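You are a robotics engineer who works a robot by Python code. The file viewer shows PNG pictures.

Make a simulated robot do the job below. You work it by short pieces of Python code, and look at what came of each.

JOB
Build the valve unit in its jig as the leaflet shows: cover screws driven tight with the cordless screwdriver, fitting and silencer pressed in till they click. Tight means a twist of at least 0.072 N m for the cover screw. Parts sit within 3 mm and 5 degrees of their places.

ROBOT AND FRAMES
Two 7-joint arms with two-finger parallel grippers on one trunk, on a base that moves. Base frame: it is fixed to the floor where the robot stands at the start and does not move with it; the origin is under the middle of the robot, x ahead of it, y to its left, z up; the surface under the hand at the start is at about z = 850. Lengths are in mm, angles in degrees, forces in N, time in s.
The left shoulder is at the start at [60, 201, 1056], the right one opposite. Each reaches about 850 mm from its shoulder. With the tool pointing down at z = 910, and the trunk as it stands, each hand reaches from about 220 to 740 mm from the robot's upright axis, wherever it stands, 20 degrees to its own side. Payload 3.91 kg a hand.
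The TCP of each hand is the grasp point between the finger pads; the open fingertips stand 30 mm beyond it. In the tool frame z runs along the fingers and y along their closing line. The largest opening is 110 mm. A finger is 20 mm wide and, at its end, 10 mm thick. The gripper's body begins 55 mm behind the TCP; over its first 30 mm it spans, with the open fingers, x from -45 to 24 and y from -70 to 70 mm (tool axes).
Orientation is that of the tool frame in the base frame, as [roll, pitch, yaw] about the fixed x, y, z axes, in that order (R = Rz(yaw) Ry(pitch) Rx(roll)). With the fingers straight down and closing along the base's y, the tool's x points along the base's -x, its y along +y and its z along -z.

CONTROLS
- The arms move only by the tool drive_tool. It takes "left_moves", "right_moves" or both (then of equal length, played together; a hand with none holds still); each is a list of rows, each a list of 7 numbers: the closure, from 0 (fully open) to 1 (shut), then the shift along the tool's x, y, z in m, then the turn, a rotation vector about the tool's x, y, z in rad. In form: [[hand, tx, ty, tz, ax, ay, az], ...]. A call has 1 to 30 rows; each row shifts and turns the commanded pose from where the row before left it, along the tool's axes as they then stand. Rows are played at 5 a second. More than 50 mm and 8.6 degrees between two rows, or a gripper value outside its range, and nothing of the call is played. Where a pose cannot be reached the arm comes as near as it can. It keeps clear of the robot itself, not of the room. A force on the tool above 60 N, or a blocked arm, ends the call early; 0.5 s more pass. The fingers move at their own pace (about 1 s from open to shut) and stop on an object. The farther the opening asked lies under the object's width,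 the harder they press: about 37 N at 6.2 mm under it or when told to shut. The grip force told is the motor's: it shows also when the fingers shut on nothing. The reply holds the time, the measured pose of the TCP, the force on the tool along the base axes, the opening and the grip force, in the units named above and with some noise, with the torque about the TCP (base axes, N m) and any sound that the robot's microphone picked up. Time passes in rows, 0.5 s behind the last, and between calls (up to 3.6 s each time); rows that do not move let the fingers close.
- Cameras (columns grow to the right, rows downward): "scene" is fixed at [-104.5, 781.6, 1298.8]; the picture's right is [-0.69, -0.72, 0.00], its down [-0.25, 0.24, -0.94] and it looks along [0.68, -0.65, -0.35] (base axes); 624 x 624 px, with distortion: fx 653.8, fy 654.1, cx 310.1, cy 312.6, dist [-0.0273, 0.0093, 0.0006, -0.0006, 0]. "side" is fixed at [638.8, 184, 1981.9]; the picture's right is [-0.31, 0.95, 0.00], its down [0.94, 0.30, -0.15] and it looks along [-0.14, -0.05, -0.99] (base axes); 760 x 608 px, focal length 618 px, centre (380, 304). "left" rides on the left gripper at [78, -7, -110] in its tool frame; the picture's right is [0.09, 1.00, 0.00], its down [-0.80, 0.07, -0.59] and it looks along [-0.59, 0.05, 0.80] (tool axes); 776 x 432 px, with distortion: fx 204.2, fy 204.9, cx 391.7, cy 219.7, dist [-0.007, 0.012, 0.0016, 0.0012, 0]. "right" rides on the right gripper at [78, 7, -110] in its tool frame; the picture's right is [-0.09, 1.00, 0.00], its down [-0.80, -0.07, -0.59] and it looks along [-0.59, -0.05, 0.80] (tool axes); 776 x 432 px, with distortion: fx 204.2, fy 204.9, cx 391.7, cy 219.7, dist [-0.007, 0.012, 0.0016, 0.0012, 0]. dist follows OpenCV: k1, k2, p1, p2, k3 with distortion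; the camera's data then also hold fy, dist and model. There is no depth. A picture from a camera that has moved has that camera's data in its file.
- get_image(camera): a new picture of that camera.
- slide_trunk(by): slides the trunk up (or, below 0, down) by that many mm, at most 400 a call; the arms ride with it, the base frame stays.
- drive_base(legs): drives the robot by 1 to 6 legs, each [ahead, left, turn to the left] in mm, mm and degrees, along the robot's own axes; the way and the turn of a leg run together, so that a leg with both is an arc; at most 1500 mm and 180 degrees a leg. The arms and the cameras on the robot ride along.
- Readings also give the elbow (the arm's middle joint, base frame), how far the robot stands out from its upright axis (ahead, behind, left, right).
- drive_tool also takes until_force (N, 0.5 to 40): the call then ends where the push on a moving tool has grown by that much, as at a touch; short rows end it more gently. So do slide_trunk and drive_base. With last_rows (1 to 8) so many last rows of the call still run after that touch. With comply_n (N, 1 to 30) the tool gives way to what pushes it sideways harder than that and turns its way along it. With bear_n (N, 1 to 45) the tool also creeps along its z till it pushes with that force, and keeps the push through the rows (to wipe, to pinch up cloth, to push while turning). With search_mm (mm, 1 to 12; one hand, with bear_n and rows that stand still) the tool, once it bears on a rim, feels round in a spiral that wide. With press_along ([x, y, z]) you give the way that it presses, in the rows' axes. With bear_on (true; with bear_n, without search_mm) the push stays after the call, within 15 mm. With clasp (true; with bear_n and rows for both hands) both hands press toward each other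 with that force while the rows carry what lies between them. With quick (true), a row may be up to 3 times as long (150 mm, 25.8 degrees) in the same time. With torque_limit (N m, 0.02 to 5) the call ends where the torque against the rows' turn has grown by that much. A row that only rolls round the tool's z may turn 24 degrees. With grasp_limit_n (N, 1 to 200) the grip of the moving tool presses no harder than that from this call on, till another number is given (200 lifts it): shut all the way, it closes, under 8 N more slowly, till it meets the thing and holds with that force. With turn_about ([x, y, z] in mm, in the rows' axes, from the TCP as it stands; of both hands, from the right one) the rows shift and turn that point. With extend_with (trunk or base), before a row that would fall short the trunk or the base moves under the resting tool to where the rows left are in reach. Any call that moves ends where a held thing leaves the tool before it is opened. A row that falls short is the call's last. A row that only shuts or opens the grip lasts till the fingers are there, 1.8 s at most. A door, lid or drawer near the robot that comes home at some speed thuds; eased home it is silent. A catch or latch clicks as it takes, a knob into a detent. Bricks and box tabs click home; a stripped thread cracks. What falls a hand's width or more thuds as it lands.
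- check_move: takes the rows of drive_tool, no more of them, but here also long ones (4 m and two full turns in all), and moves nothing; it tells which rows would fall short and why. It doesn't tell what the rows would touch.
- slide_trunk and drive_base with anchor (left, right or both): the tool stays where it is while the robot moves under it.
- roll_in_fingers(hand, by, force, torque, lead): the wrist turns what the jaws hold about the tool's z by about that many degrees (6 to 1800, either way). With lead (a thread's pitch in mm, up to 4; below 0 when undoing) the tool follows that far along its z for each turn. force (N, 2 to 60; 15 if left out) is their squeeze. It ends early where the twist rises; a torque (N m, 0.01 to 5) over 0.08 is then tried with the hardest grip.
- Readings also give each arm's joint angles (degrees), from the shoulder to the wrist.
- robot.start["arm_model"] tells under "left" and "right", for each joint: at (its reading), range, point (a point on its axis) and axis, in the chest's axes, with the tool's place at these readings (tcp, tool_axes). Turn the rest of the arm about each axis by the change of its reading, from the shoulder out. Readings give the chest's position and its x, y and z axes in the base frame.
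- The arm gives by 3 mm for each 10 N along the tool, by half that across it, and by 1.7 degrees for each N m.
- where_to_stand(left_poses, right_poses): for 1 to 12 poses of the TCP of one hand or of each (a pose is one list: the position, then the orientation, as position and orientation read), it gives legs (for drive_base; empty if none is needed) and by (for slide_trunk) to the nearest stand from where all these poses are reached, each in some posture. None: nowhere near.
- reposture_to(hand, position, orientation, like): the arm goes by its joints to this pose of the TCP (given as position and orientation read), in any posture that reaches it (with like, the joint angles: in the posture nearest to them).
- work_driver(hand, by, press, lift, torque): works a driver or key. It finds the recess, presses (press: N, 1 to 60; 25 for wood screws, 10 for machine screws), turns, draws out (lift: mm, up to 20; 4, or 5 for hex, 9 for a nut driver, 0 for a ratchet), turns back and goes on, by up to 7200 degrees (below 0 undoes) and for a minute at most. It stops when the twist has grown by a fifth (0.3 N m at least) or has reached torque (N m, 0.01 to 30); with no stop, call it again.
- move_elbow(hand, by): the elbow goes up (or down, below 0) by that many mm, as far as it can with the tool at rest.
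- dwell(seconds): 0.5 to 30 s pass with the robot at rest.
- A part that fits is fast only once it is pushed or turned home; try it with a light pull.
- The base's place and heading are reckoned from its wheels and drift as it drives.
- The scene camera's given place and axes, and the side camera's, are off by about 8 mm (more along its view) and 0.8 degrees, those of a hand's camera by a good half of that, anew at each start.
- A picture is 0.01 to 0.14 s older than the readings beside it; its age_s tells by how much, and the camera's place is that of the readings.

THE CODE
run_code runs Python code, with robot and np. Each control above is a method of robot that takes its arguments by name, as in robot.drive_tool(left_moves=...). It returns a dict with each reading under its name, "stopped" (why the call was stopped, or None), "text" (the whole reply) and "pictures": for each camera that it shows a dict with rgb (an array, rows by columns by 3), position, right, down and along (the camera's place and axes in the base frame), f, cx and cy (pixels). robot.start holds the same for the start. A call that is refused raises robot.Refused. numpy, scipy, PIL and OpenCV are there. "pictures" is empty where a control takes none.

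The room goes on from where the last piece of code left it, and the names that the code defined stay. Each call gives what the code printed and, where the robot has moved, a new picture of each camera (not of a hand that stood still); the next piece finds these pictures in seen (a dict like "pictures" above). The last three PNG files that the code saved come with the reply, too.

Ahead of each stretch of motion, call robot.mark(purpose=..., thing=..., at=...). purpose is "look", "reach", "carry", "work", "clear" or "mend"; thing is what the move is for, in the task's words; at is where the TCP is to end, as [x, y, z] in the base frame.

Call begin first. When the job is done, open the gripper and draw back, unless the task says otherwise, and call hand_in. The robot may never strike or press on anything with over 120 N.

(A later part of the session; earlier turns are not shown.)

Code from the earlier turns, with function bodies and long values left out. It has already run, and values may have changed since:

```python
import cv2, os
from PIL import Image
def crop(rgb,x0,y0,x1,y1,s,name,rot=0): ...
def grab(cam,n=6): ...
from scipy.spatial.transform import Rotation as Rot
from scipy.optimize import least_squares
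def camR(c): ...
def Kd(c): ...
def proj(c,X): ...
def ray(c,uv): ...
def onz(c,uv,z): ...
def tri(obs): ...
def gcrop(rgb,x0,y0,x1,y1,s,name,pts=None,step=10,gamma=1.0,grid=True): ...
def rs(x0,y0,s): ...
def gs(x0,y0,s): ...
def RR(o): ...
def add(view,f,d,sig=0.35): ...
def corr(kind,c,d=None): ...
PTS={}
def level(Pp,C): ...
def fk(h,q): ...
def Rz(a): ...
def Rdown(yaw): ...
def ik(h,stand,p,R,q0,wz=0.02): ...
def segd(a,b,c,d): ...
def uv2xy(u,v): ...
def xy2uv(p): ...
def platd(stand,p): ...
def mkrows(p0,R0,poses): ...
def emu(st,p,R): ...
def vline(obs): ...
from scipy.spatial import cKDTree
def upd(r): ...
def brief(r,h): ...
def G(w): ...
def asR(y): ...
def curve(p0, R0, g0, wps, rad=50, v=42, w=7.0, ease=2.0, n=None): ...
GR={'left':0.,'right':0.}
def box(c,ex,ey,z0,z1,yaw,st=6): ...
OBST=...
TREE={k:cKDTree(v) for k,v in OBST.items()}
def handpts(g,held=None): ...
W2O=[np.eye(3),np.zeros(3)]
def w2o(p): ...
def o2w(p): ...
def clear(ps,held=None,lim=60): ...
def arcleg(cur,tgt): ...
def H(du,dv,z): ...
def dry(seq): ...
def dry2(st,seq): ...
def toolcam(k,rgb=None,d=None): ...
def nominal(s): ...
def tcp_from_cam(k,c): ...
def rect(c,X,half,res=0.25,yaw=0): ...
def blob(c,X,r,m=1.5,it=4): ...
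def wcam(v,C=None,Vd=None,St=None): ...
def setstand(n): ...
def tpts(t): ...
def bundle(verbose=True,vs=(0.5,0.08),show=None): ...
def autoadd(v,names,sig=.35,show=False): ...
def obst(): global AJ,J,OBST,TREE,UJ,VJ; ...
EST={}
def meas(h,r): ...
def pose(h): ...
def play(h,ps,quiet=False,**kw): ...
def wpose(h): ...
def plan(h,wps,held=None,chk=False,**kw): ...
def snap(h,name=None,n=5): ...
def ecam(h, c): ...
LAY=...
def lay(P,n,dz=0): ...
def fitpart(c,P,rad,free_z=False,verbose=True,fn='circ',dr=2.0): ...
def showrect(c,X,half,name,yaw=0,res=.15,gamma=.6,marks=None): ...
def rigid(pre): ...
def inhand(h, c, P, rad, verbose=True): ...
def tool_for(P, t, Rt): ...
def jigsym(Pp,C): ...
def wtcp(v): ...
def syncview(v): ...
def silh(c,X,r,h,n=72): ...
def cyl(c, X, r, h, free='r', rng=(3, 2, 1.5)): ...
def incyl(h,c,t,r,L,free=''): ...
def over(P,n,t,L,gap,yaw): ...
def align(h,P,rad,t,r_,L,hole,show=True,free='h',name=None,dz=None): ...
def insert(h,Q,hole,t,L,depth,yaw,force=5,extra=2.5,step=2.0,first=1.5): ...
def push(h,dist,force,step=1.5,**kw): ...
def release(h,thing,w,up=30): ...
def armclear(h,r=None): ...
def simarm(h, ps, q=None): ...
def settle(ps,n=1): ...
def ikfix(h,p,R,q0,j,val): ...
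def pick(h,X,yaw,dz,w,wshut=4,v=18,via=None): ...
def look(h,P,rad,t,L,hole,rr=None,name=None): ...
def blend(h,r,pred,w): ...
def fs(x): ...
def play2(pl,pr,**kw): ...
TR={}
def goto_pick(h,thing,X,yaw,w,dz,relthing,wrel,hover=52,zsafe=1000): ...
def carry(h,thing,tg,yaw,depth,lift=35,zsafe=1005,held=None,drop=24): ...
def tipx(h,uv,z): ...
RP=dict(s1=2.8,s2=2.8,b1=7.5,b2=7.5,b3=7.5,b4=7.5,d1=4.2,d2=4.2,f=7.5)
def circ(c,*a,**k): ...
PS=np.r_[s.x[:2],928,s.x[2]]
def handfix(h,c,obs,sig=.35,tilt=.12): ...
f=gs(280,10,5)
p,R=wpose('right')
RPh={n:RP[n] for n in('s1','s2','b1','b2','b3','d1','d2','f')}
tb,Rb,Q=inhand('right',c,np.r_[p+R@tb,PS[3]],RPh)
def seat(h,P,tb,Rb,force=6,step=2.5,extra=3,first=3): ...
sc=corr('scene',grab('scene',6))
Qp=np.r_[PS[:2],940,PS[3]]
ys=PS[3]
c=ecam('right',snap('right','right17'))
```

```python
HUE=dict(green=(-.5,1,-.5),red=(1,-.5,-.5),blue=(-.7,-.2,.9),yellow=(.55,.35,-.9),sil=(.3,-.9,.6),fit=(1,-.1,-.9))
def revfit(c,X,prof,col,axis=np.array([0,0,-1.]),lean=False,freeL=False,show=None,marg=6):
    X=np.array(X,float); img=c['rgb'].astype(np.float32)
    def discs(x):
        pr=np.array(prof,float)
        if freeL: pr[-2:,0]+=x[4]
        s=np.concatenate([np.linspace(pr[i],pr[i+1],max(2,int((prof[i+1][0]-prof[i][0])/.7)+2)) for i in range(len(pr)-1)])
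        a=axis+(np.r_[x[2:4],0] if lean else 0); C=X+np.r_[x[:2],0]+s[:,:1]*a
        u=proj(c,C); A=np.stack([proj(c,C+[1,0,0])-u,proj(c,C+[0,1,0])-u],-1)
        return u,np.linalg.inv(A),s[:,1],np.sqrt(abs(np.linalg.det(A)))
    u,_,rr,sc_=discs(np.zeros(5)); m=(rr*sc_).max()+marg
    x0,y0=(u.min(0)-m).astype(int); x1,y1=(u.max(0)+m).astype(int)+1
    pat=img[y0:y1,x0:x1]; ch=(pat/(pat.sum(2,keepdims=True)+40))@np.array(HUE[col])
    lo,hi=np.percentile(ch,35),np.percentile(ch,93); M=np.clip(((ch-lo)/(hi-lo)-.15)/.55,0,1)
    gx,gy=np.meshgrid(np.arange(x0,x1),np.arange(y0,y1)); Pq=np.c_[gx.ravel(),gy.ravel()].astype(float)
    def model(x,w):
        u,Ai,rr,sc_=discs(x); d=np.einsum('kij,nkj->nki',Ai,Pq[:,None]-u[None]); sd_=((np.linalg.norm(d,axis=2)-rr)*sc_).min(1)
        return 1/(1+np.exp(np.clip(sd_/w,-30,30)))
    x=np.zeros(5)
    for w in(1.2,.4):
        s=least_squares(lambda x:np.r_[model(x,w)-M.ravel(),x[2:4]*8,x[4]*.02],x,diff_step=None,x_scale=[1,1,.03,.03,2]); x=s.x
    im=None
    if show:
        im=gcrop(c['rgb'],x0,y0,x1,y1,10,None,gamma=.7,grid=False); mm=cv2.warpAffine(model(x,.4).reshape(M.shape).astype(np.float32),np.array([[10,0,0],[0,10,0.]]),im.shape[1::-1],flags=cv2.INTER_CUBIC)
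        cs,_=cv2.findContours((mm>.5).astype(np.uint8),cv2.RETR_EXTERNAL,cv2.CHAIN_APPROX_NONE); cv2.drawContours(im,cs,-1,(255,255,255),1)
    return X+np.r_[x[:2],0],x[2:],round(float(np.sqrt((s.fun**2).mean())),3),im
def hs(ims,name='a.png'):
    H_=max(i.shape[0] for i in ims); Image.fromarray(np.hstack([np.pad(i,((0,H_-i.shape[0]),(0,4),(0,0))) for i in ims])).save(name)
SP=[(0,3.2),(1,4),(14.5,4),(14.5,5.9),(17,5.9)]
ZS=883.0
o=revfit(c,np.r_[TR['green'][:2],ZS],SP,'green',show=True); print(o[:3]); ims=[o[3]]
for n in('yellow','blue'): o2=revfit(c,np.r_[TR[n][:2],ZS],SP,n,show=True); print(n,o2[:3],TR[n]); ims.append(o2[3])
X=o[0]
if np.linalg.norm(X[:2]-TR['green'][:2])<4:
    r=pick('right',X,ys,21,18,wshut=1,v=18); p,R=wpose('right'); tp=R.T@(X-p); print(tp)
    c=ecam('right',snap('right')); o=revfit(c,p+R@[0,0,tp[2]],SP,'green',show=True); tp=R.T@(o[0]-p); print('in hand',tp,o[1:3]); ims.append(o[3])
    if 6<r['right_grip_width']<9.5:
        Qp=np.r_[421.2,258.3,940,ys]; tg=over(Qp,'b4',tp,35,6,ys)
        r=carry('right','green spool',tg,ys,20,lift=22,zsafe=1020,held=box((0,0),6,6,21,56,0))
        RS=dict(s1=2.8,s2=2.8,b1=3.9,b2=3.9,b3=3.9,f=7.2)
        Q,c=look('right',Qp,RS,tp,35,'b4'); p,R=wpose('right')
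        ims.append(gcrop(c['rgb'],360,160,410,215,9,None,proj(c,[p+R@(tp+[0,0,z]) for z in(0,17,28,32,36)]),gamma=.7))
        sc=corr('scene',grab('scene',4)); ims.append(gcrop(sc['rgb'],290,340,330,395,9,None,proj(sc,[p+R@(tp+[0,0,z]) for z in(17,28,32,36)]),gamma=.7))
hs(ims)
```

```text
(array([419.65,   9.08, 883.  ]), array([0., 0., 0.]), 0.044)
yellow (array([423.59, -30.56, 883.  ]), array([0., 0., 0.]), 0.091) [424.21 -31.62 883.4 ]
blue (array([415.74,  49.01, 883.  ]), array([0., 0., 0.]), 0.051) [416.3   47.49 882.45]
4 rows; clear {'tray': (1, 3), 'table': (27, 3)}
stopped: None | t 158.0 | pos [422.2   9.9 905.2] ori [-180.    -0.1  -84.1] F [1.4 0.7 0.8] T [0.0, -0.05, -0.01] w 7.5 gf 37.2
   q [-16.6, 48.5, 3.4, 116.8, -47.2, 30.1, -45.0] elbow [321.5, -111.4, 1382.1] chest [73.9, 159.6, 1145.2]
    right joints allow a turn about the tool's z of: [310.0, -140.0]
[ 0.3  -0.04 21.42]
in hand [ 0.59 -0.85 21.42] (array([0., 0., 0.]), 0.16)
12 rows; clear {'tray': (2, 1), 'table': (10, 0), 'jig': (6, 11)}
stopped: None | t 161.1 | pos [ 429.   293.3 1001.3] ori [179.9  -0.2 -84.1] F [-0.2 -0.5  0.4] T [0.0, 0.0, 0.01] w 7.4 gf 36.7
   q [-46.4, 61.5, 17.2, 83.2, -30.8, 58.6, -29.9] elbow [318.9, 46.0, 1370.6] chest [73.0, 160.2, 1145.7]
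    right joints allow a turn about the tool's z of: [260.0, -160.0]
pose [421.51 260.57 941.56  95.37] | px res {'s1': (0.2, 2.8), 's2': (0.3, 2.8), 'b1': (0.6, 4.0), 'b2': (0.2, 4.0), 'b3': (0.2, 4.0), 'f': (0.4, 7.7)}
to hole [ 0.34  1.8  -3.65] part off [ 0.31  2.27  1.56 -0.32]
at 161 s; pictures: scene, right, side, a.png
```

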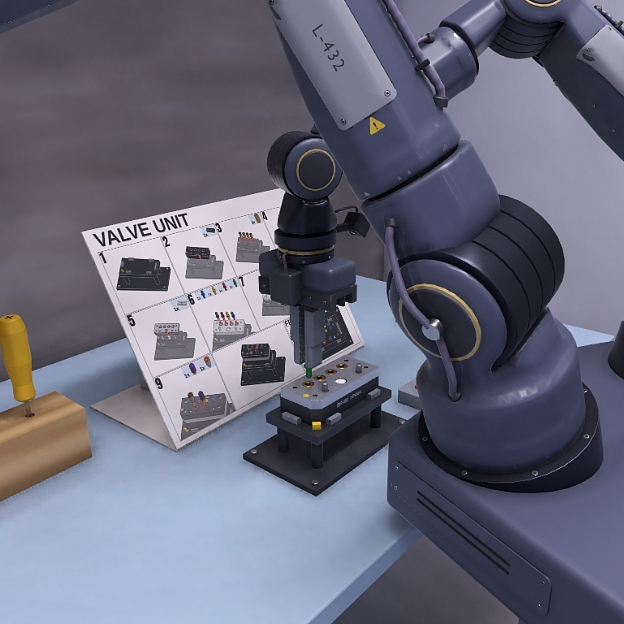

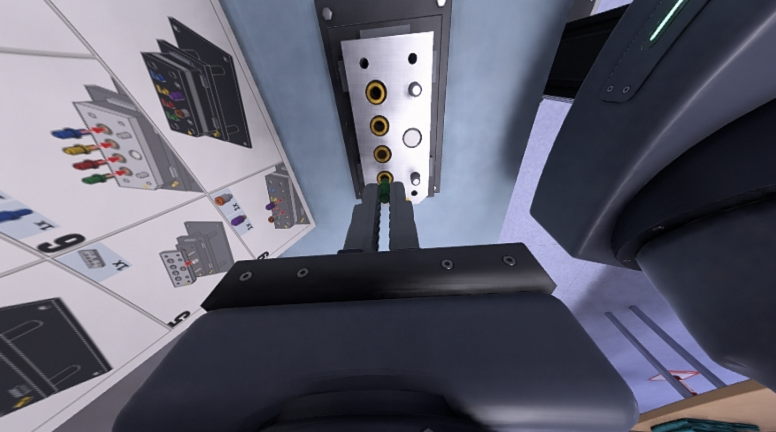

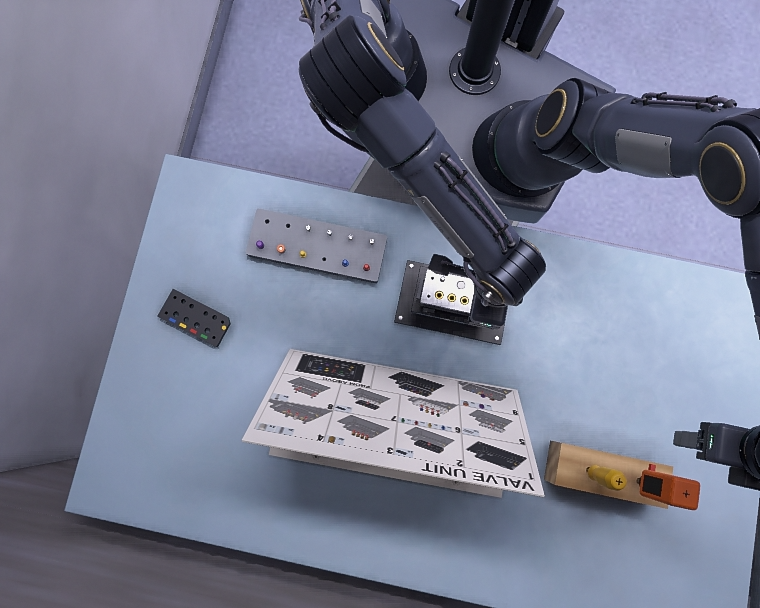

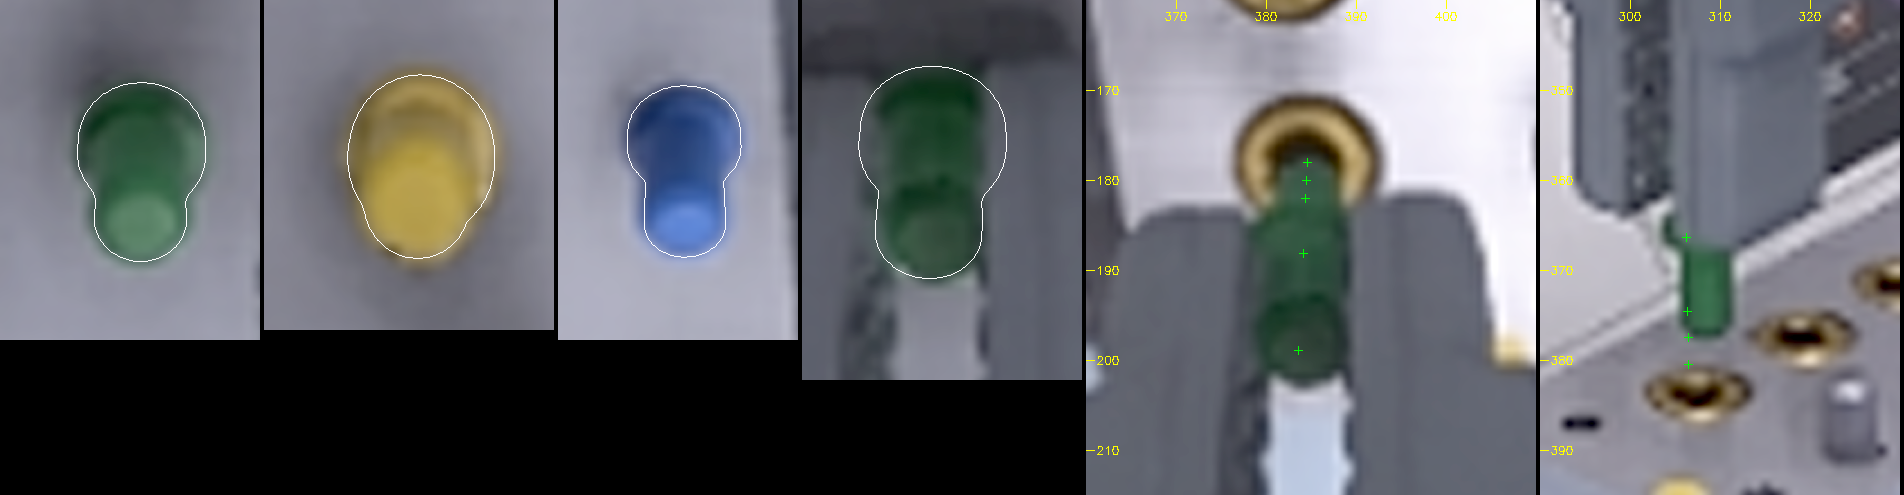

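```python
LSP=30; tp=np.array([.3,-.4,21.0])
r,tg=insert('right',Q,'b4',tp,LSP,13,ys,force=5,extra=2.5,first=3)
c=ecam('right',snap('right')); Q2,_=fitpart(c,Q,RS,free_z=True,verbose=False); p,R=wpose('right'); print('hole in tool',R.T@(lay(Q2,'b4')-p),tp)
```

```text
shift [0.79 1.49] gap 9.1
stopped: None | t 163.8 | pos [428.5 293.7 979.6] ori [-180.    -0.1  -84.1] F [1.3 1.  1.2] T [0.05, -0.08, 0.0] w 7.4 gf 36.4
   q [-46.4, 63.9, 16.3, 83.6, -31.8, 55.6, -29.1] elbow [321.0, 55.0, 1362.6] chest [73.0, 160.2, 1145.8]
    right joints allow a turn about the tool's z of: [260.0, -160.0]
depth 15.1
hole in tool [ 0.44 -0.91 37.65] [ 0.3 -0.4 21. ]
at 164 s; pictures: scene, right, side
```

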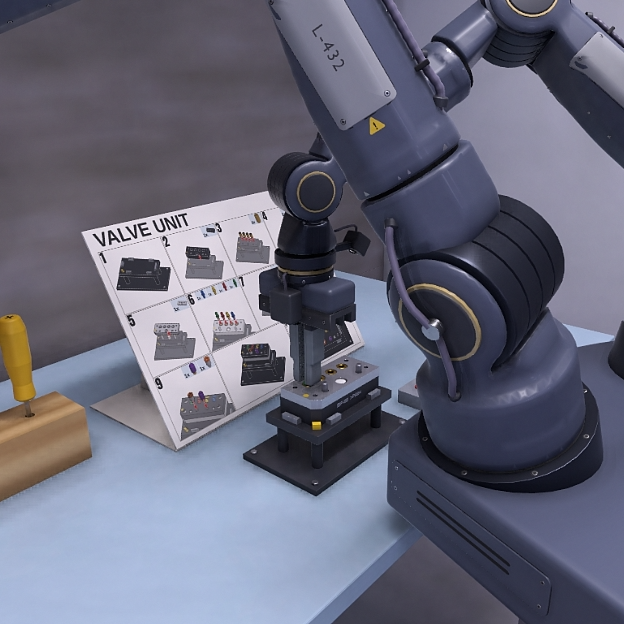

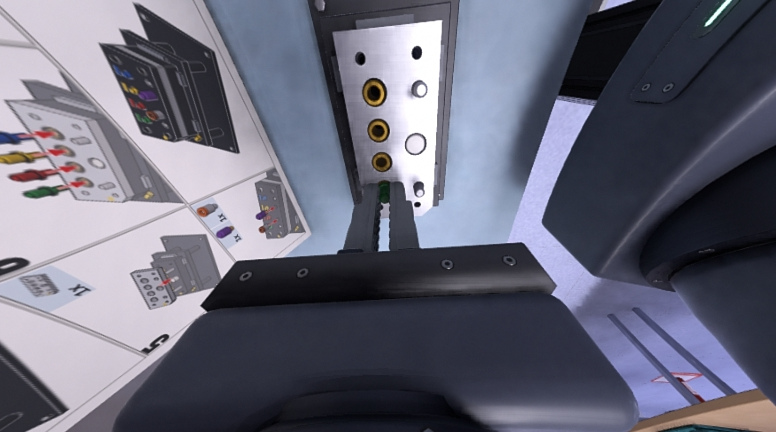

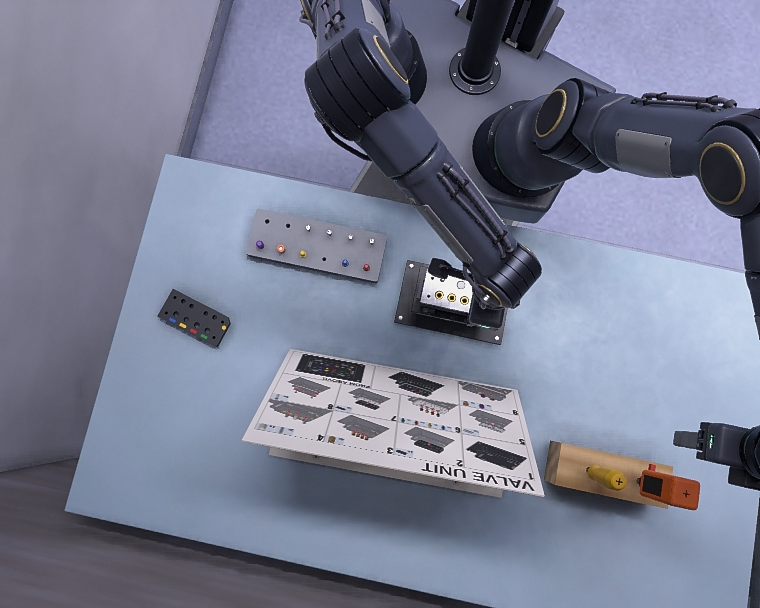

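```python
def spool(col,hole,prev,RS):
    global Qp
    ims=[]
    r=goto_pick('right',col+' spool',np.r_[TR[col][:2],ZS],ys,20,21,prev,15,hover=48,zsafe=1005)
    c=ecam('right',snap('right')); o=revfit(c,np.r_[TR[col][:2],ZS],SP,col,show=True); print(o[:3]); ims.append(o[3]); X=o[0]
    if np.linalg.norm(X[:2]-TR[col][:2])>5 or o[2]>.13: hs(ims); return
    r=pick('right',X,ys,21,17,wshut=1,v=18); p,R=wpose('right'); tp=R.T@(X-p)
    c=ecam('right',snap('right')); o=revfit(c,p+R@[0,0,tp[2]],SP,col,show=True); tp=R.T@(o[0]-p); print('in hand',tp,o[2]); ims.append(o[3])
    if not 6<r['right_grip_width']<9.5: hs(ims); return
    tp=np.array([tp[0]-.1,-.55,tp[2]-.3]); tg=over(Qp,hole,tp,LSP,7,ys)
    r=carry('right',col+' spool',tg,ys,20,lift=18,zsafe=1012,held=box((0,0),6,6,21,52,0))
    Q,c=look('right',Qp,RS,tp,LSP,hole); p,R=wpose('right')
    ims.append(gcrop(c['rgb'],360,160,410,215,7,None,proj(c,[p+R@(tp+[0,0,z]) for z in(0,30)]+[lay(Q,hole)]),gamma=.7))
    if np.linalg.norm((Q-Qp)[:3])<4.5:
        r,tg=insert('right',Q,hole,tp,LSP,13,ys,force=5,extra=2,first=3)
        c=ecam('right',snap('right')); Q2,_=fitpart(c,Q,RS,free_z=True,verbose=False); p,R=wpose('right'); print('hole in tool',R.T@(lay(Q2,hole)-p),tp)
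    sc=corr('scene',grab('scene',3)); ims.append(gcrop(sc['rgb'],290,345,365,400,7,None,gamma=.7)); hs(ims)
    OBST['jig']=np.vstack([OBST['jig'],box(lay(PS,hole),5,5,940,957,AJ)]); TREE['jig']=cKDTree(OBST['jig'])
Qp=np.array([421.0,259.3,940.6,95.7])
OBST['jig']=np.vstack([OBST['jig'],box(lay(PS,'b4'),5,5,940,957,AJ)]); TREE['jig']=cKDTree(OBST['jig'])
spool('red','b3','green spool',dict(s1=2.8,s2=2.8,b1=3.9,b2=3.9,f=7.6))
```

```text
9 rows; clear {'jig': (3, 0), 'tray': (11, 8), 'table': (54, 8)}
stopped: None | t 167.4 | pos [414.1  86.9 931.9] ori [179.9   0.  -84.1] F [ 1.3  0.8 -0.7] T [0.01, 0.0, 0.01] w 20.7 gf 0.0
   q [-26.7, 49.7, 7.8, 114.0, -41.8, 35.5, -37.6] elbow [317.1, -65.1, 1392.5] chest [73.6, 160.7, 1145.1]
    right joints allow a turn about the tool's z of: [300.0, -150.0]
(array([411.84,  89.01, 883.  ]), array([0., 0., 0.]), 0.05)
4 rows; clear {'tray': (1, 3), 'table': (27, 3)}
stopped: None | t 169.0 | pos [415.6  91.2 903.8] ori [180.    0.1 -84. ] F [-0.8 -0.2  1.8] T [0.0, 0.04, 0.02] w 7.4 gf 36.7
   q [-27.7, 54.1, 5.3, 113.4, -44.3, 31.1, -35.3] elbow [333.7, -51.8, 1373.4] chest [73.5, 160.8, 1145.2]
    right joints allow a turn about the tool's z of: [300.0, -160.0]
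in hand [ 0.61 -0.74 20.93] 0.15
10 rows; clear {'tray': (1, 1), 'table': (13, 0), 'jig': (6, 9)}
stopped: None | t 172.2 | pos [430.7 269.8 998.7] ori [-179.9    0.1  -84.1] F [-0.3  1.   0. ] T [-0.01, -0.01, 0.0] w 7.4 gf 36.5
   q [-44.1, 59.4, 16.7, 87.0, -31.3, 56.3, -31.1] elbow [318.0, 30.4, 1374.6] chest [73.1, 161.4, 1145.9]
    right joints allow a turn about the tool's z of: [260.0, -160.0]
pose [420.68 259.84 941.26  95.5 ] | px res {'s1': (0.1, 2.7), 's2': (0.3, 2.6), 'b1': (0.5, 4.0), 'b2': (0.3, 3.9), 'f': (0.3, 7.6)}
to hole [-0.02  1.78 -6.67] part off [-0.32  0.54  0.66 -0.2 ]
shift [0.   1.81] gap 6.7
stopped: None | t 174.9 | pos [431.8 273.2 976.7] ori [-179.9    0.1  -84. ] F [ 0.7  0.7 -0.4] T [0.02, 0.0, 0.03] w 7.4 gf 37.4
   q [-44.3, 61.9, 15.8, 87.0, -32.1, 53.8, -30.3] elbow [325.9, 42.4, 1367.7] chest [73.1, 161.4, 1145.9]
    right joints allow a turn about the tool's z of: [260.0, -160.0]
depth 14.5
hole in tool [ 1.56 -0.59 36.6 ] [ 0.51 -0.55 20.63]
at 175 s; pictures: scene, right, side, a.png
```

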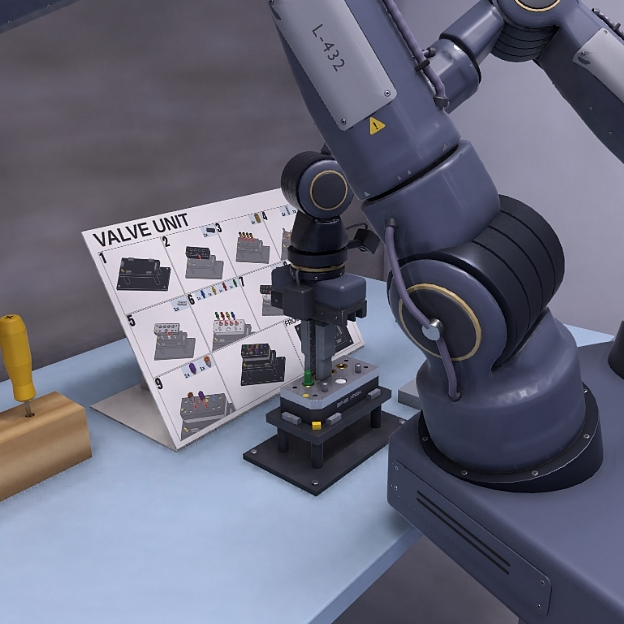

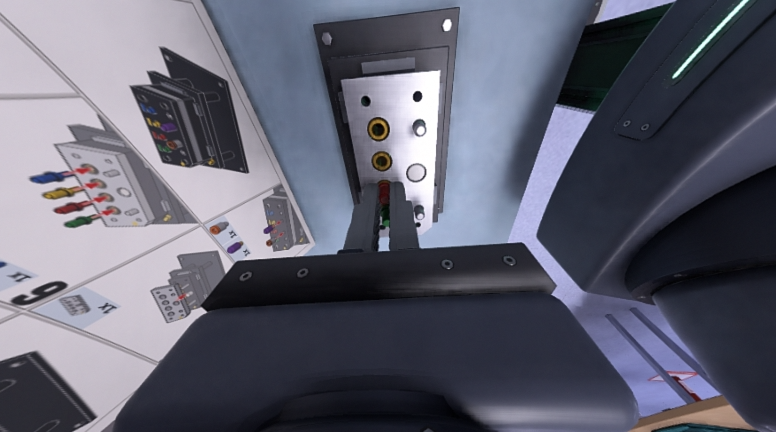

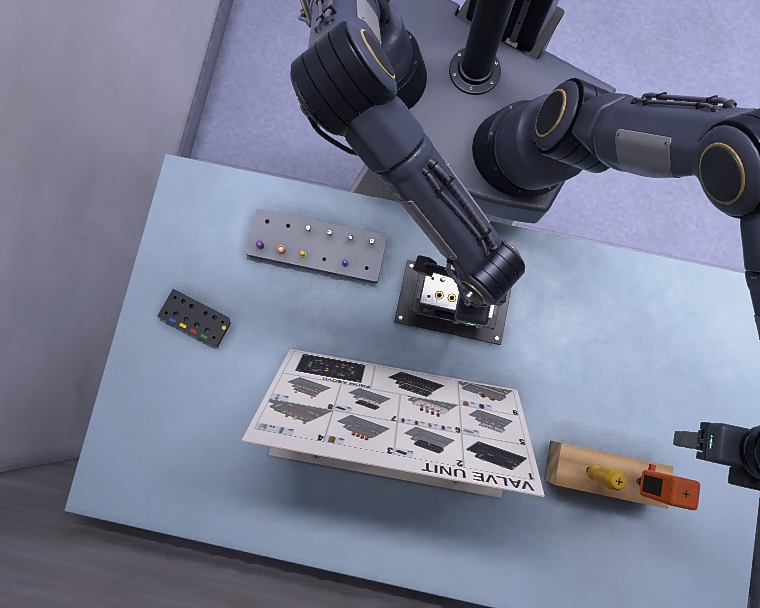

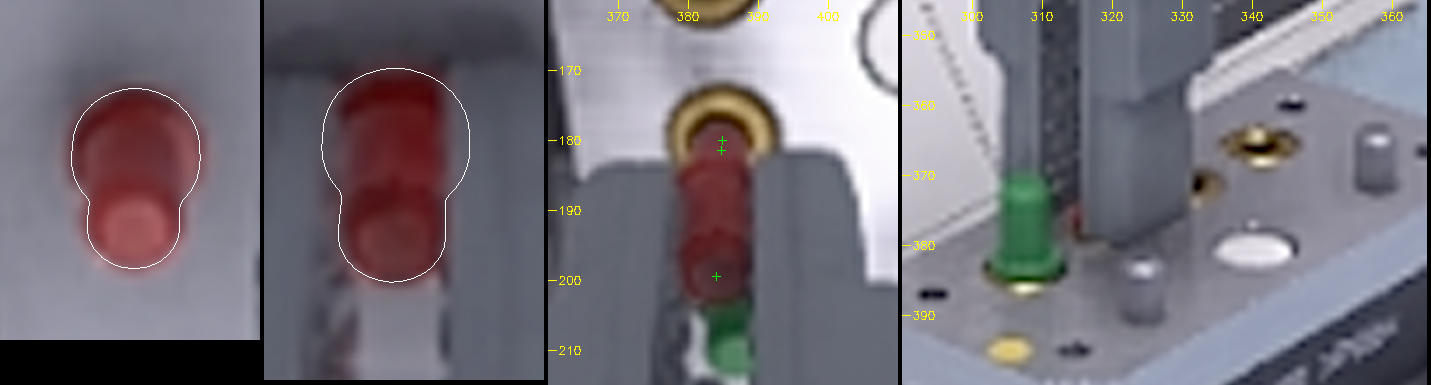

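```python
spool('yellow','b2','red spool',dict(s1=2.8,s2=2.8,b1=3.9,f=7.6,s4=2.8))
```

```text
11 rows; clear {'jig': (3, 0), 'tray': (11, 10), 'table': (54, 10)}
stopped: None | t 178.3 | pos [428.7 -31.5 931.8] ori [180.    0.1 -84.1] F [-0.1 -0.1 -0.3] T [-0.03, 0.02, 0.01] w 19.4 gf 0.2
   q [-9.4, 42.2, 5.8, 116.6, -43.9, 34.5, -55.1] elbow [293.1, -149.3, 1393.7] chest [72.5, 159.3, 1145.7]
    right joints allow a turn about the tool's z of: [320.0, -130.0]
(array([423.45, -30.51, 883.  ]), array([0., 0., 0.]), 0.058)
4 rows; clear {'tray': (1, 3), 'table': (27, 3)}
stopped: None | t 179.9 | pos [427.7 -30.4 903.9] ori [179.9  -0.3 -84.1] F [-1.3 -0.2  1.2] T [-0.01, 0.06, 0.0] w 7.5 gf 36.6
   q [-11.0, 46.6, 2.5, 116.6, -47.3, 30.1, -51.6] elbow [314.6, -138.9, 1377.7] chest [72.4, 159.4, 1145.7]
    right joints allow a turn about the tool's z of: [320.0, -140.0]
in hand [ 0.27 -0.81 20.97] 0.129
12 rows; clear {'tray': (2, 0), 'table': (14, 0), 'jig': (6, 11)}
stopped: None | t 182.7 | pos [432.6 249.9 998.8] ori [-179.8   -0.1  -84. ] F [-0.3  0.1  0.6] T [0.02, 0.01, -0.01] w 7.4 gf 37.2
   q [-42.3, 57.4, 16.3, 90.1, -31.8, 55.0, -31.9] elbow [318.4, 17.7, 1380.7] chest [72.7, 160.0, 1146.5]
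    right joints allow a turn about the tool's z of: [260.0, -160.0]
pose [421.21 259.78 940.41  95.07] | px res {'s1': (0.1, 2.7), 's2': (0.2, 2.6), 'b1': (0.2, 3.9), 'f': (0.6, 7.6), 's4': (0.3, 3.6)}
to hole [ 0.6   0.05 -7.57] part off [ 0.21  0.48 -0.19 -0.63]
shift [0.65 0.03] gap 7.6
stopped: stopped in row 11 (right hand): the force on the tool changed by as much as was asked; the commanded pose now lies on the row's line, as far along as the tool got | t 185.7 | pos [432.  249.  978.8] ori [-179.7    0.2  -84. ] F [1.8 1.6 0.2] T [0.13, -0.05, 0.02] w 7.4 gf 37.3
   q [-42.2, 59.2, 15.3, 91.0, -32.9, 52.0, -31.2] elbow [323.4, 24.6, 1376.9] chest [72.8, 160.2, 1146.5]
    right joints allow a turn about the tool's z of: [270.0, -160.0] / stopped in row 11 (right hand): the force on the tool changed by as much as was asked; the commanded pose now lies on the row's line, as far along as the tool got
depth 12.3
hole in tool [ 0.14 -1.07 37.72] [ 0.17 -0.55 20.67]
at 186 s; pictures: scene, right, side, a.png
```

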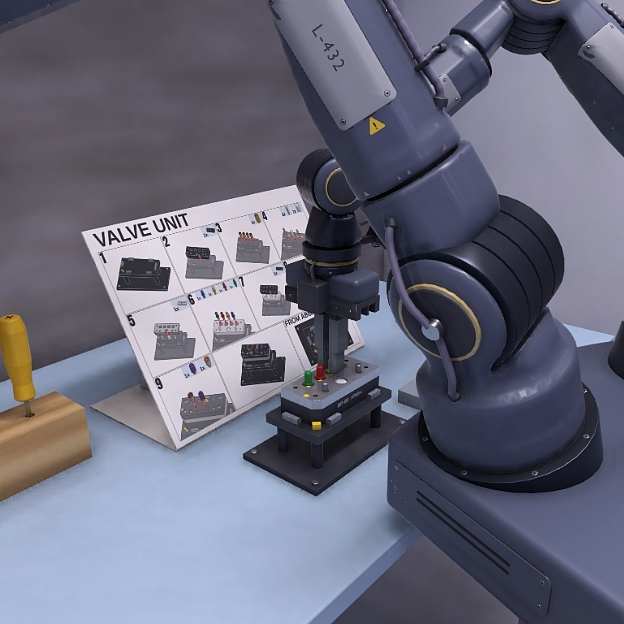

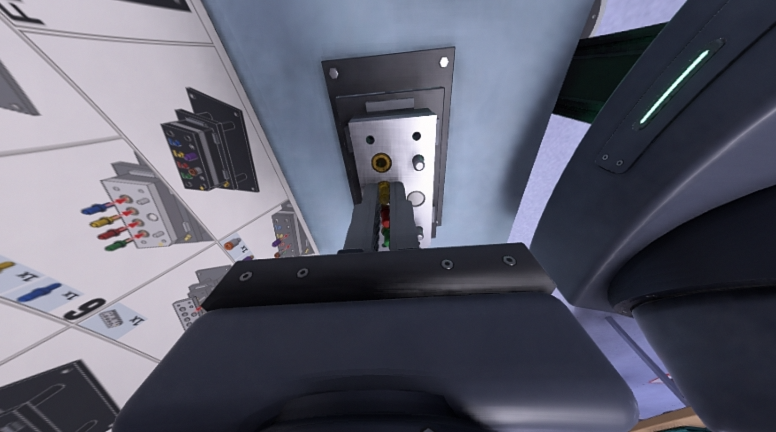

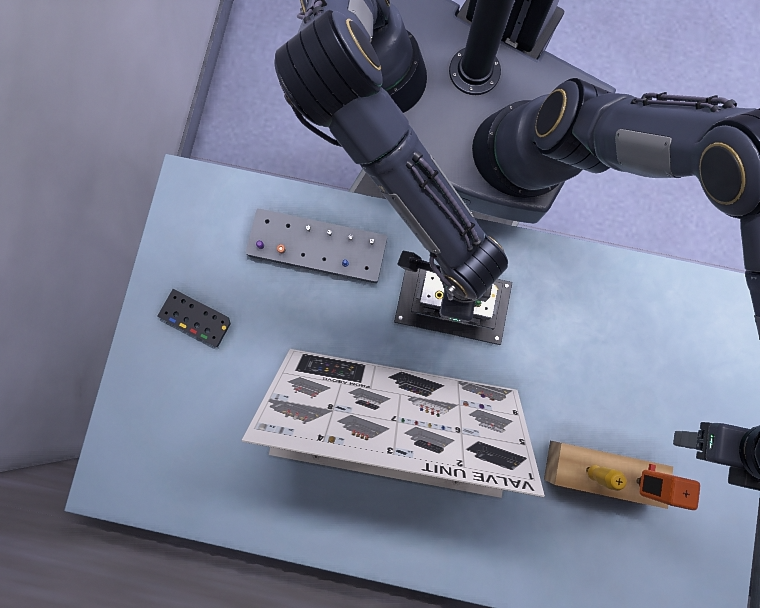

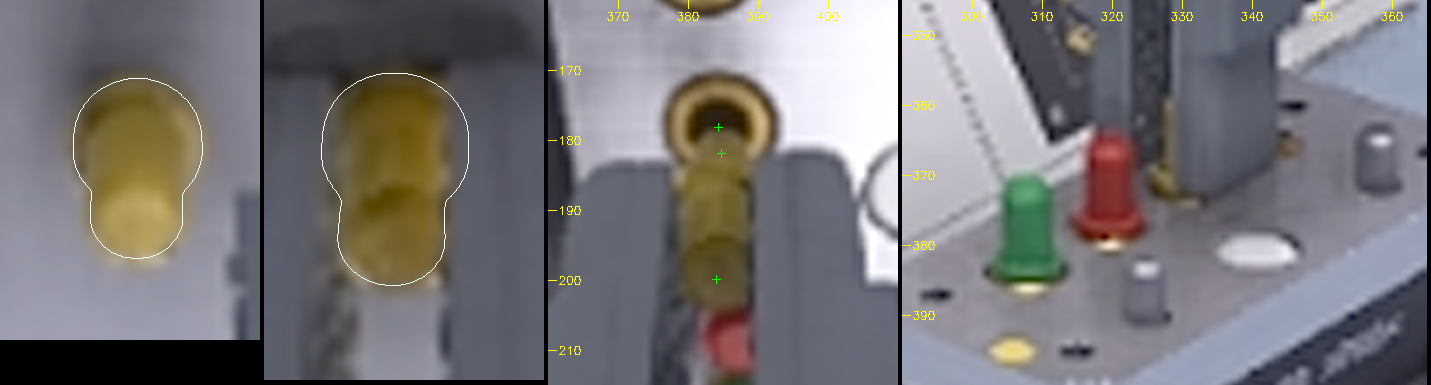

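```python
spool('blue','b1','yellow spool',dict(s1=2.8,s2=2.8))
```

```text
9 rows; clear {'jig': (2, 0), 'tray': (11, 8), 'table': (54, 8)}
stopped: None | t 189.1 | pos [419.8  47.4 931.8] ori [179.9   0.3 -84. ] F [-0.2  0.1 -0.1] T [0.01, 0.0, 0.0] w 20.1 gf 0.1
   q [-20.8, 46.8, 7.1, 115.6, -42.7, 34.8, -43.4] elbow [314.0, -96.5, 1390.3] chest [73.1, 160.5, 1145.8]
    right joints allow a turn about the tool's z of: [310.0, -150.0]
(array([415.32,  49.39, 883.  ]), array([0., 0., 0.]), 0.051)
4 rows; clear {'tray': (1, 3), 'table': (27, 3)}
stopped: None | t 190.7 | pos [418.5  50.8 905.3] ori [-180.    0.  -84.] F [ 2.9 -0.5  1.4] T [-0.03, -0.08, -0.01] w 7.5 gf 36.9
   q [-22.6, 50.9, 4.0, 115.8, -45.7, 30.3, -40.0] elbow [326.5, -84.8, 1377.4] chest [73.4, 160.5, 1145.8]
    right joints allow a turn about the tool's z of: [310.0, -150.0]
in hand [ 0.66 -0.7  21.45] 0.164
9 rows; clear {'tray': (0, 1), 'table': (15, 0), 'jig': (7, 8)}
stopped: None | t 193.1 | pos [434.6 226.8 997.2] ori [179.8   0.  -84. ] F [-0.4  0.2 -0.2] T [-0.02, 0.0, -0.02] w 7.5 gf 37.4
   q [-39.9, 55.5, 15.9, 92.9, -32.1, 54.0, -33.6] elbow [316.1, 0.1, 1387.6] chest [73.2, 161.0, 1145.8]
    right joints allow a turn about the tool's z of: [270.0, -160.0]
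pose [420.58 259.04 940.95  95.85] | px res {'s1': (0.0, 2.7), 's2': (0.0, 2.5)}
to hole [ 0.42  0.57 -5.56] part off [-0.42 -0.26  0.35  0.15]
shift [0.37 0.57] gap 5.6
stopped: stopped in row 11 (right hand): the force on the tool changed by as much as was asked; the commanded pose now lies on the row's line, as far along as the tool got | t 196.1 | pos [435.3 227.7 979.5] ori [179.8   0.  -84. ] F [-0.4 -0.2  2.6] T [0.0, 0.04, 0.0] w 7.4 gf 37.1
   q [-39.9, 57.6, 15.0, 93.1, -33.0, 51.7, -33.0] elbow [324.3, 9.9, 1380.2] chest [73.0, 161.0, 1145.8]
    right joints allow a turn about the tool's z of: [270.0, -160.0] / stopped in row 11 (right hand): the force on the tool changed by as much as was asked; the commanded pose now lies on the row's line, as far along as the tool got
depth 12.6
hole in tool [ 0.78 -0.19 37.9 ] [ 0.56 -0.55 21.15]
at 196 s; pictures: scene, right, side, a.png
```

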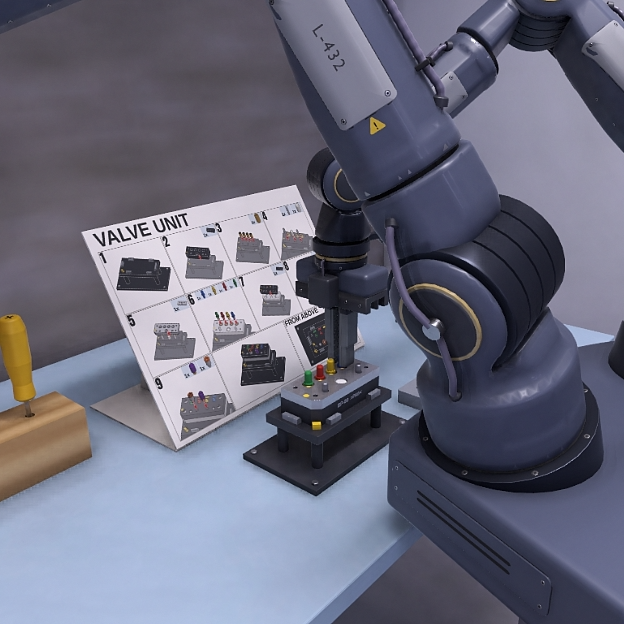

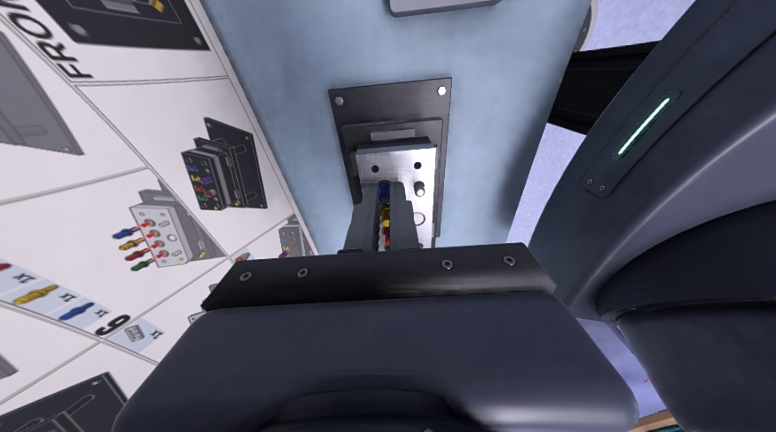

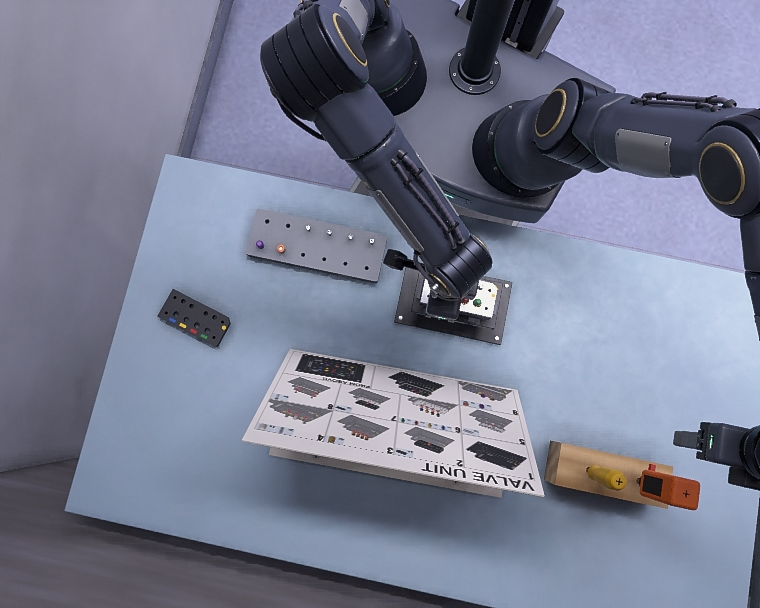

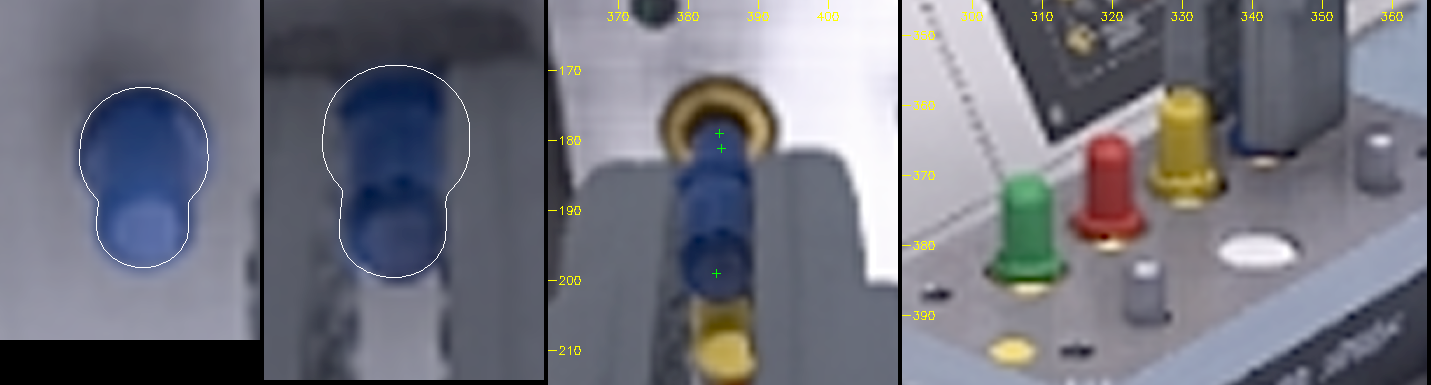

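```python
cc=np.mean([PTS[n] for n in('c_s1','c_s2','c_s3','c_s4')],0); d=PTS['c_lg']-PTS['c_lb']; PC=np.r_[cc[:2],858.8,np.degrees(np.arctan2(d[1],d[0]))]; print(PC,cc)
f=rs(140,180,4); d0=wcam('side0')
for n,q in dict(d1=(172,484),p1=(205,503),p2=(262,533),d2=(298,549),b1=(143,536),b4=(268,600)).items(): print(n,(Rz(-PC[3])@(onz(d0,f(*q),858.8)-PC[:3]))[:2],end=' ')
LAY.update(p1=(-15,16),p2=(15,16))
p0=wpose('right')[0]; release('right','blue spool',15)
robot.mark(purpose='reach',thing='cover',at=list(map(float,w2o(PC[:3]+[0,0,22]))))
ps=settle(plan('right',[(p0+[0,0,35],ys,G(15),20),([500,-50,1000],90,G(60),80),(PC[:3]+[-10,10,105],PC[3],G(74),40),(PC[:3]+[0,0,55],PC[3],G(74))])); r=play('right',ps)
RC=dict(s1=2.8,s2=2.8,b1=5,b2=5,b3=5,b4=5,d1=4.2,d2=4.2,p1=4,p2=4,dot=4)
c=ecam('right',snap('right','right18')); PC,ob=fitpart(c,PC,RC,free_z=True)
showrect(c,PC[:3],68,'a.png',PC[3],res=.17,marks=[np.r_[lay(PC,n),RC[n]] for n in RC],gamma=.45);
```

```text
[ 595.17 -184.14  858.8    81.33] [ 595.17 -184.14  858.71]
d1 [-32.98  17.02] p1 [-15.14  16.1 ] p2 [14.93 15.66] d2 [33.22 16.57] b1 [-32.95  -9.92] b4 [ 32.4  -10.07] 15 rows; clear {'jig': (3, 0), 'table': (37, 14)}
stopped: None | t 200.8 | pos [ 596.8 -185.3  913.4] ori [-179.9    0.2  -98.7] F [ 0.8 -0.1  0. ] T [0.01, -0.02, 0.0] w 74.7 gf 0.0
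   q [7.5, 57.8, 7.5, 71.9, -32.9, 53.9, -76.9] elbow [340.9, -206.7, 1301.4] chest [73.4, 159.1, 1145.4]
    right joints allow a turn about the tool's z of: [300.0, -110.0]
pose [ 595.85 -183.16  858.87   81.13] | px res {'s1': (0.1, 2.9), 's2': (0.2, 2.8), 'b1': (0.1, 5.2), 'b2': (0.1, 5.2), 'b3': (0.0, 4.9), 'b4': (0.1, 5.0), 'd1': (0.1, 4.3), 'd2': (0.1, 3.9), 'p1': (0.1, 4.1), 'p2': (0.1, 3.8), 'dot': (0.1, 3.9)}
at 201 s; pictures: scene, right, side, a.png
```

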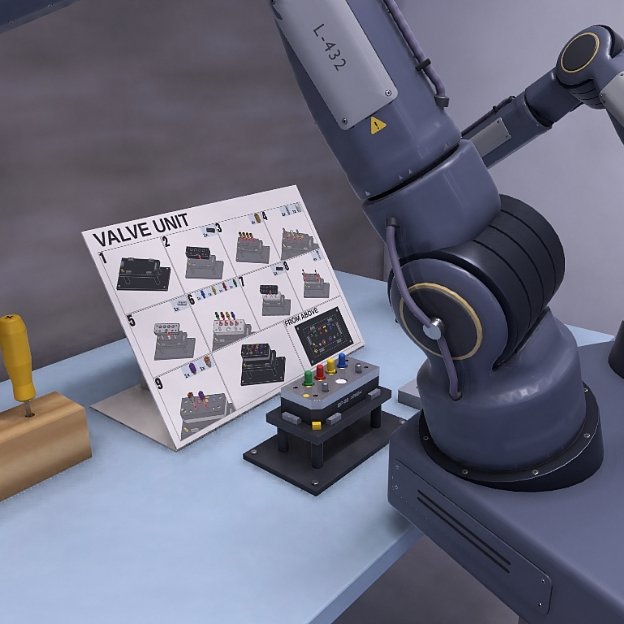

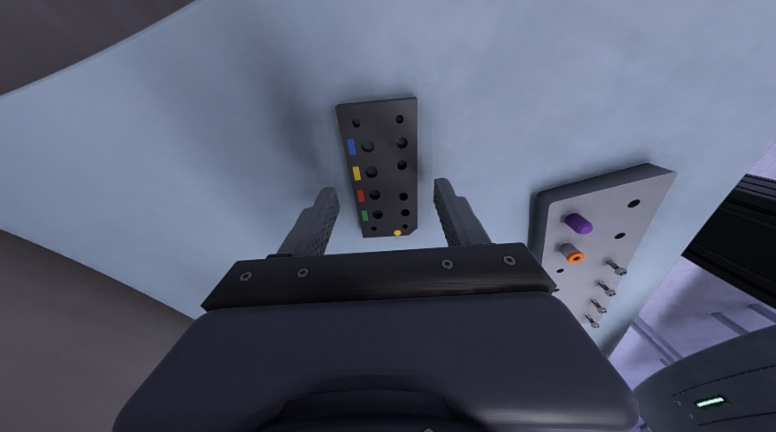

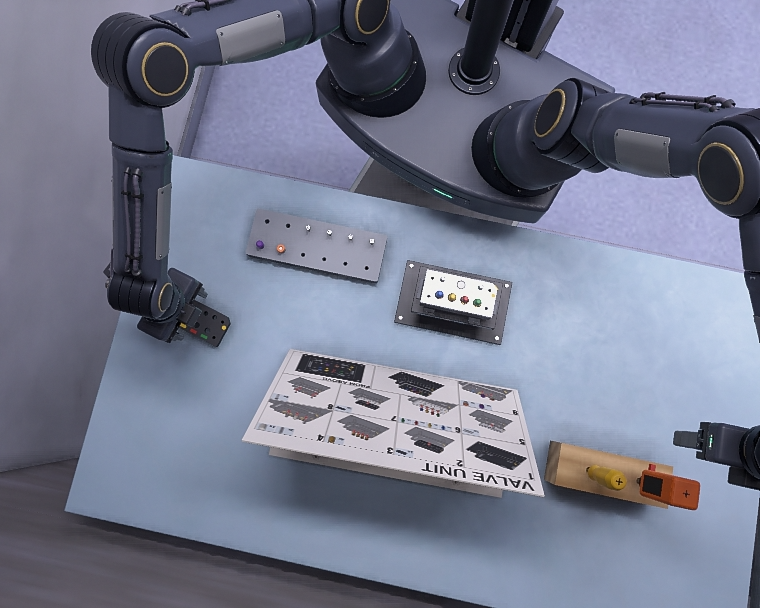

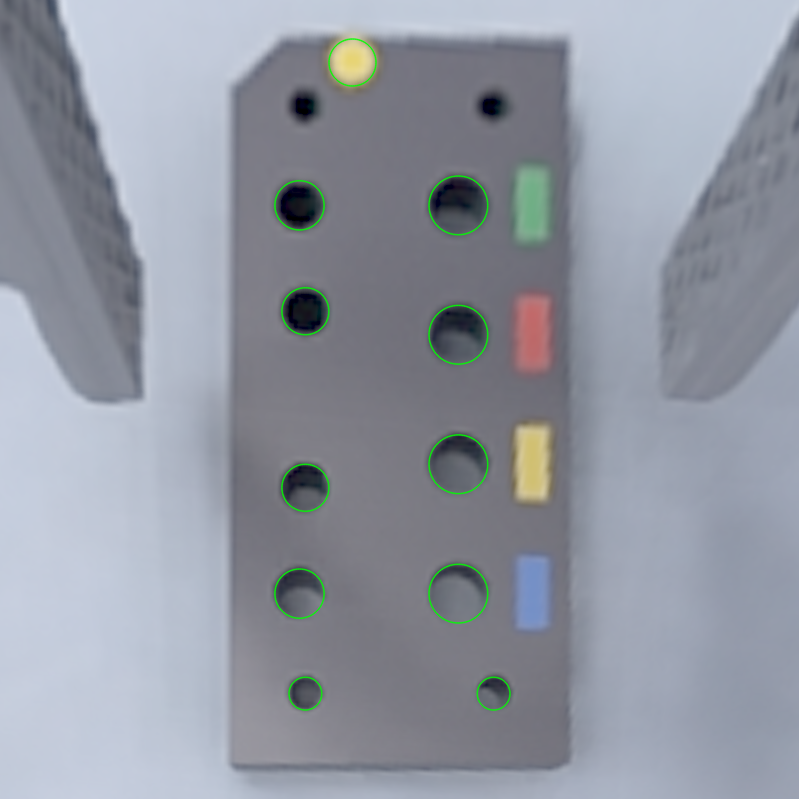

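```python
s1=corr('side',grab('side',8)); sc=corr('scene',grab('scene',6))
Ps,_=fitpart(s1,np.r_[PS[:2],940,PS[3]],dict(s1=2.8,s2=2.8,s3=2.8,s4=2.8,b1=7.4,b2=7.4,b3=7.4,b4=7.4,f=7.2),dr=1.5); print(Ps-PS)
b=gcrop(sc['rgb'],275,345,390,420,7,None,proj(sc,[lay(np.r_[PS[:2],940,PS[3]],n) for n in('s1','s2','s3','s4','dot')]),gamma=.7)
r=pick('right',PC[:3],PC[3],21.5,68,wshut=46,v=18)
c=ecam('right',snap('right')); RCh={n:RC[n] for n in('s1','s2','b1','b2','b3','d1','p1','p2')}
tb,Rb,Q=inhand('right',c,PC,RCh); print(tb)
if 55<r['right_grip_width']<60:
    pj,yp=tool_for(np.r_[PS[:2],952,PS[3]],tb,Rb); tg=pj+[0,0,25]; g=GR['right']; p0=wpose('right')[0]
    robot.mark(purpose='carry',thing='cover',at=list(map(float,w2o(pj))))
    W=[(p0+[-3,0,70],PC[3],g,35),([470,-30,1015],90,g,90),(tg+[0,-15,18],yp,g,18),(tg,yp,g)]
    r=play('right',settle(plan('right',W,box((0,0),62,29,21,33,0),v=36,w=6)))
    c=ecam('right',snap('right','right19'))
    a=gcrop(c['rgb'],290,20,470,170,5,None,proj(c,[PTS[n] for n in PTS if n.startswith('j_')]),gamma=.7); hs([a,b])
```

```text
pose [419.77 258.   940.    95.76] | px res {'s1': (0.9, 0.9), 's2': (0.0, 1.8), 's3': (0.1, 1.9), 's4': (0.1, 1.9), 'b1': (0.0, 6.9), 'b2': (0.2, 7.2), 'b3': (0.2, 7.0), 'b4': (0.0, 6.8), 'f': (0.2, 7.5)}
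[-0.42 -0.34 12.    0.07]
4 rows; clear {'table': (3, 3)}
stopped: None | t 202.6 | pos [ 599.2 -181.3  881.2] ori [-179.8    0.   -98.6] F [-1.  -1.3  0.5] T [0.06, -0.01, 0.0] w 58.0 gf 37.1
   q [7.5, 61.8, 6.4, 70.8, -33.9, 50.9, -75.9] elbow [356.8, -202.5, 1282.6] chest [73.4, 159.1, 1145.4]
    right joints allow a turn about the tool's z of: [300.0, -110.0]
pose [ 595.95 -183.88  859.23   80.92] | px res {'s1': (0.0, 2.9), 's2': (0.0, 2.8), 'b1': (0.0, 5.2), 'b2': (0.1, 5.2), 'b3': (0.0, 5.0), 'd1': (0.0, 4.2), 'p1': (0.1, 4.0), 'p2': (0.1, 4.0)}
[ 1.14 -0.29 21.43]
18 rows; clear {'table': (9, 0), 'jig': (8, 17)}
stopped: None | t 206.6 | pos [423.  260.8 999.9] ori [-180.     0.3  -84.1] F [ 0.4 -0.1 -0.8] T [-0.03, 0.01, 0.01] w 58.0 gf 37.2
   q [-43.9, 57.8, 16.4, 89.8, -31.2, 55.0, -30.6] elbow [312.3, 26.6, 1384.0] chest [72.7, 159.2, 1146.3]
    right joints allow a turn about the tool's z of: [260.0, -160.0]
at 207 s; pictures: scene, right, side, a.png
```

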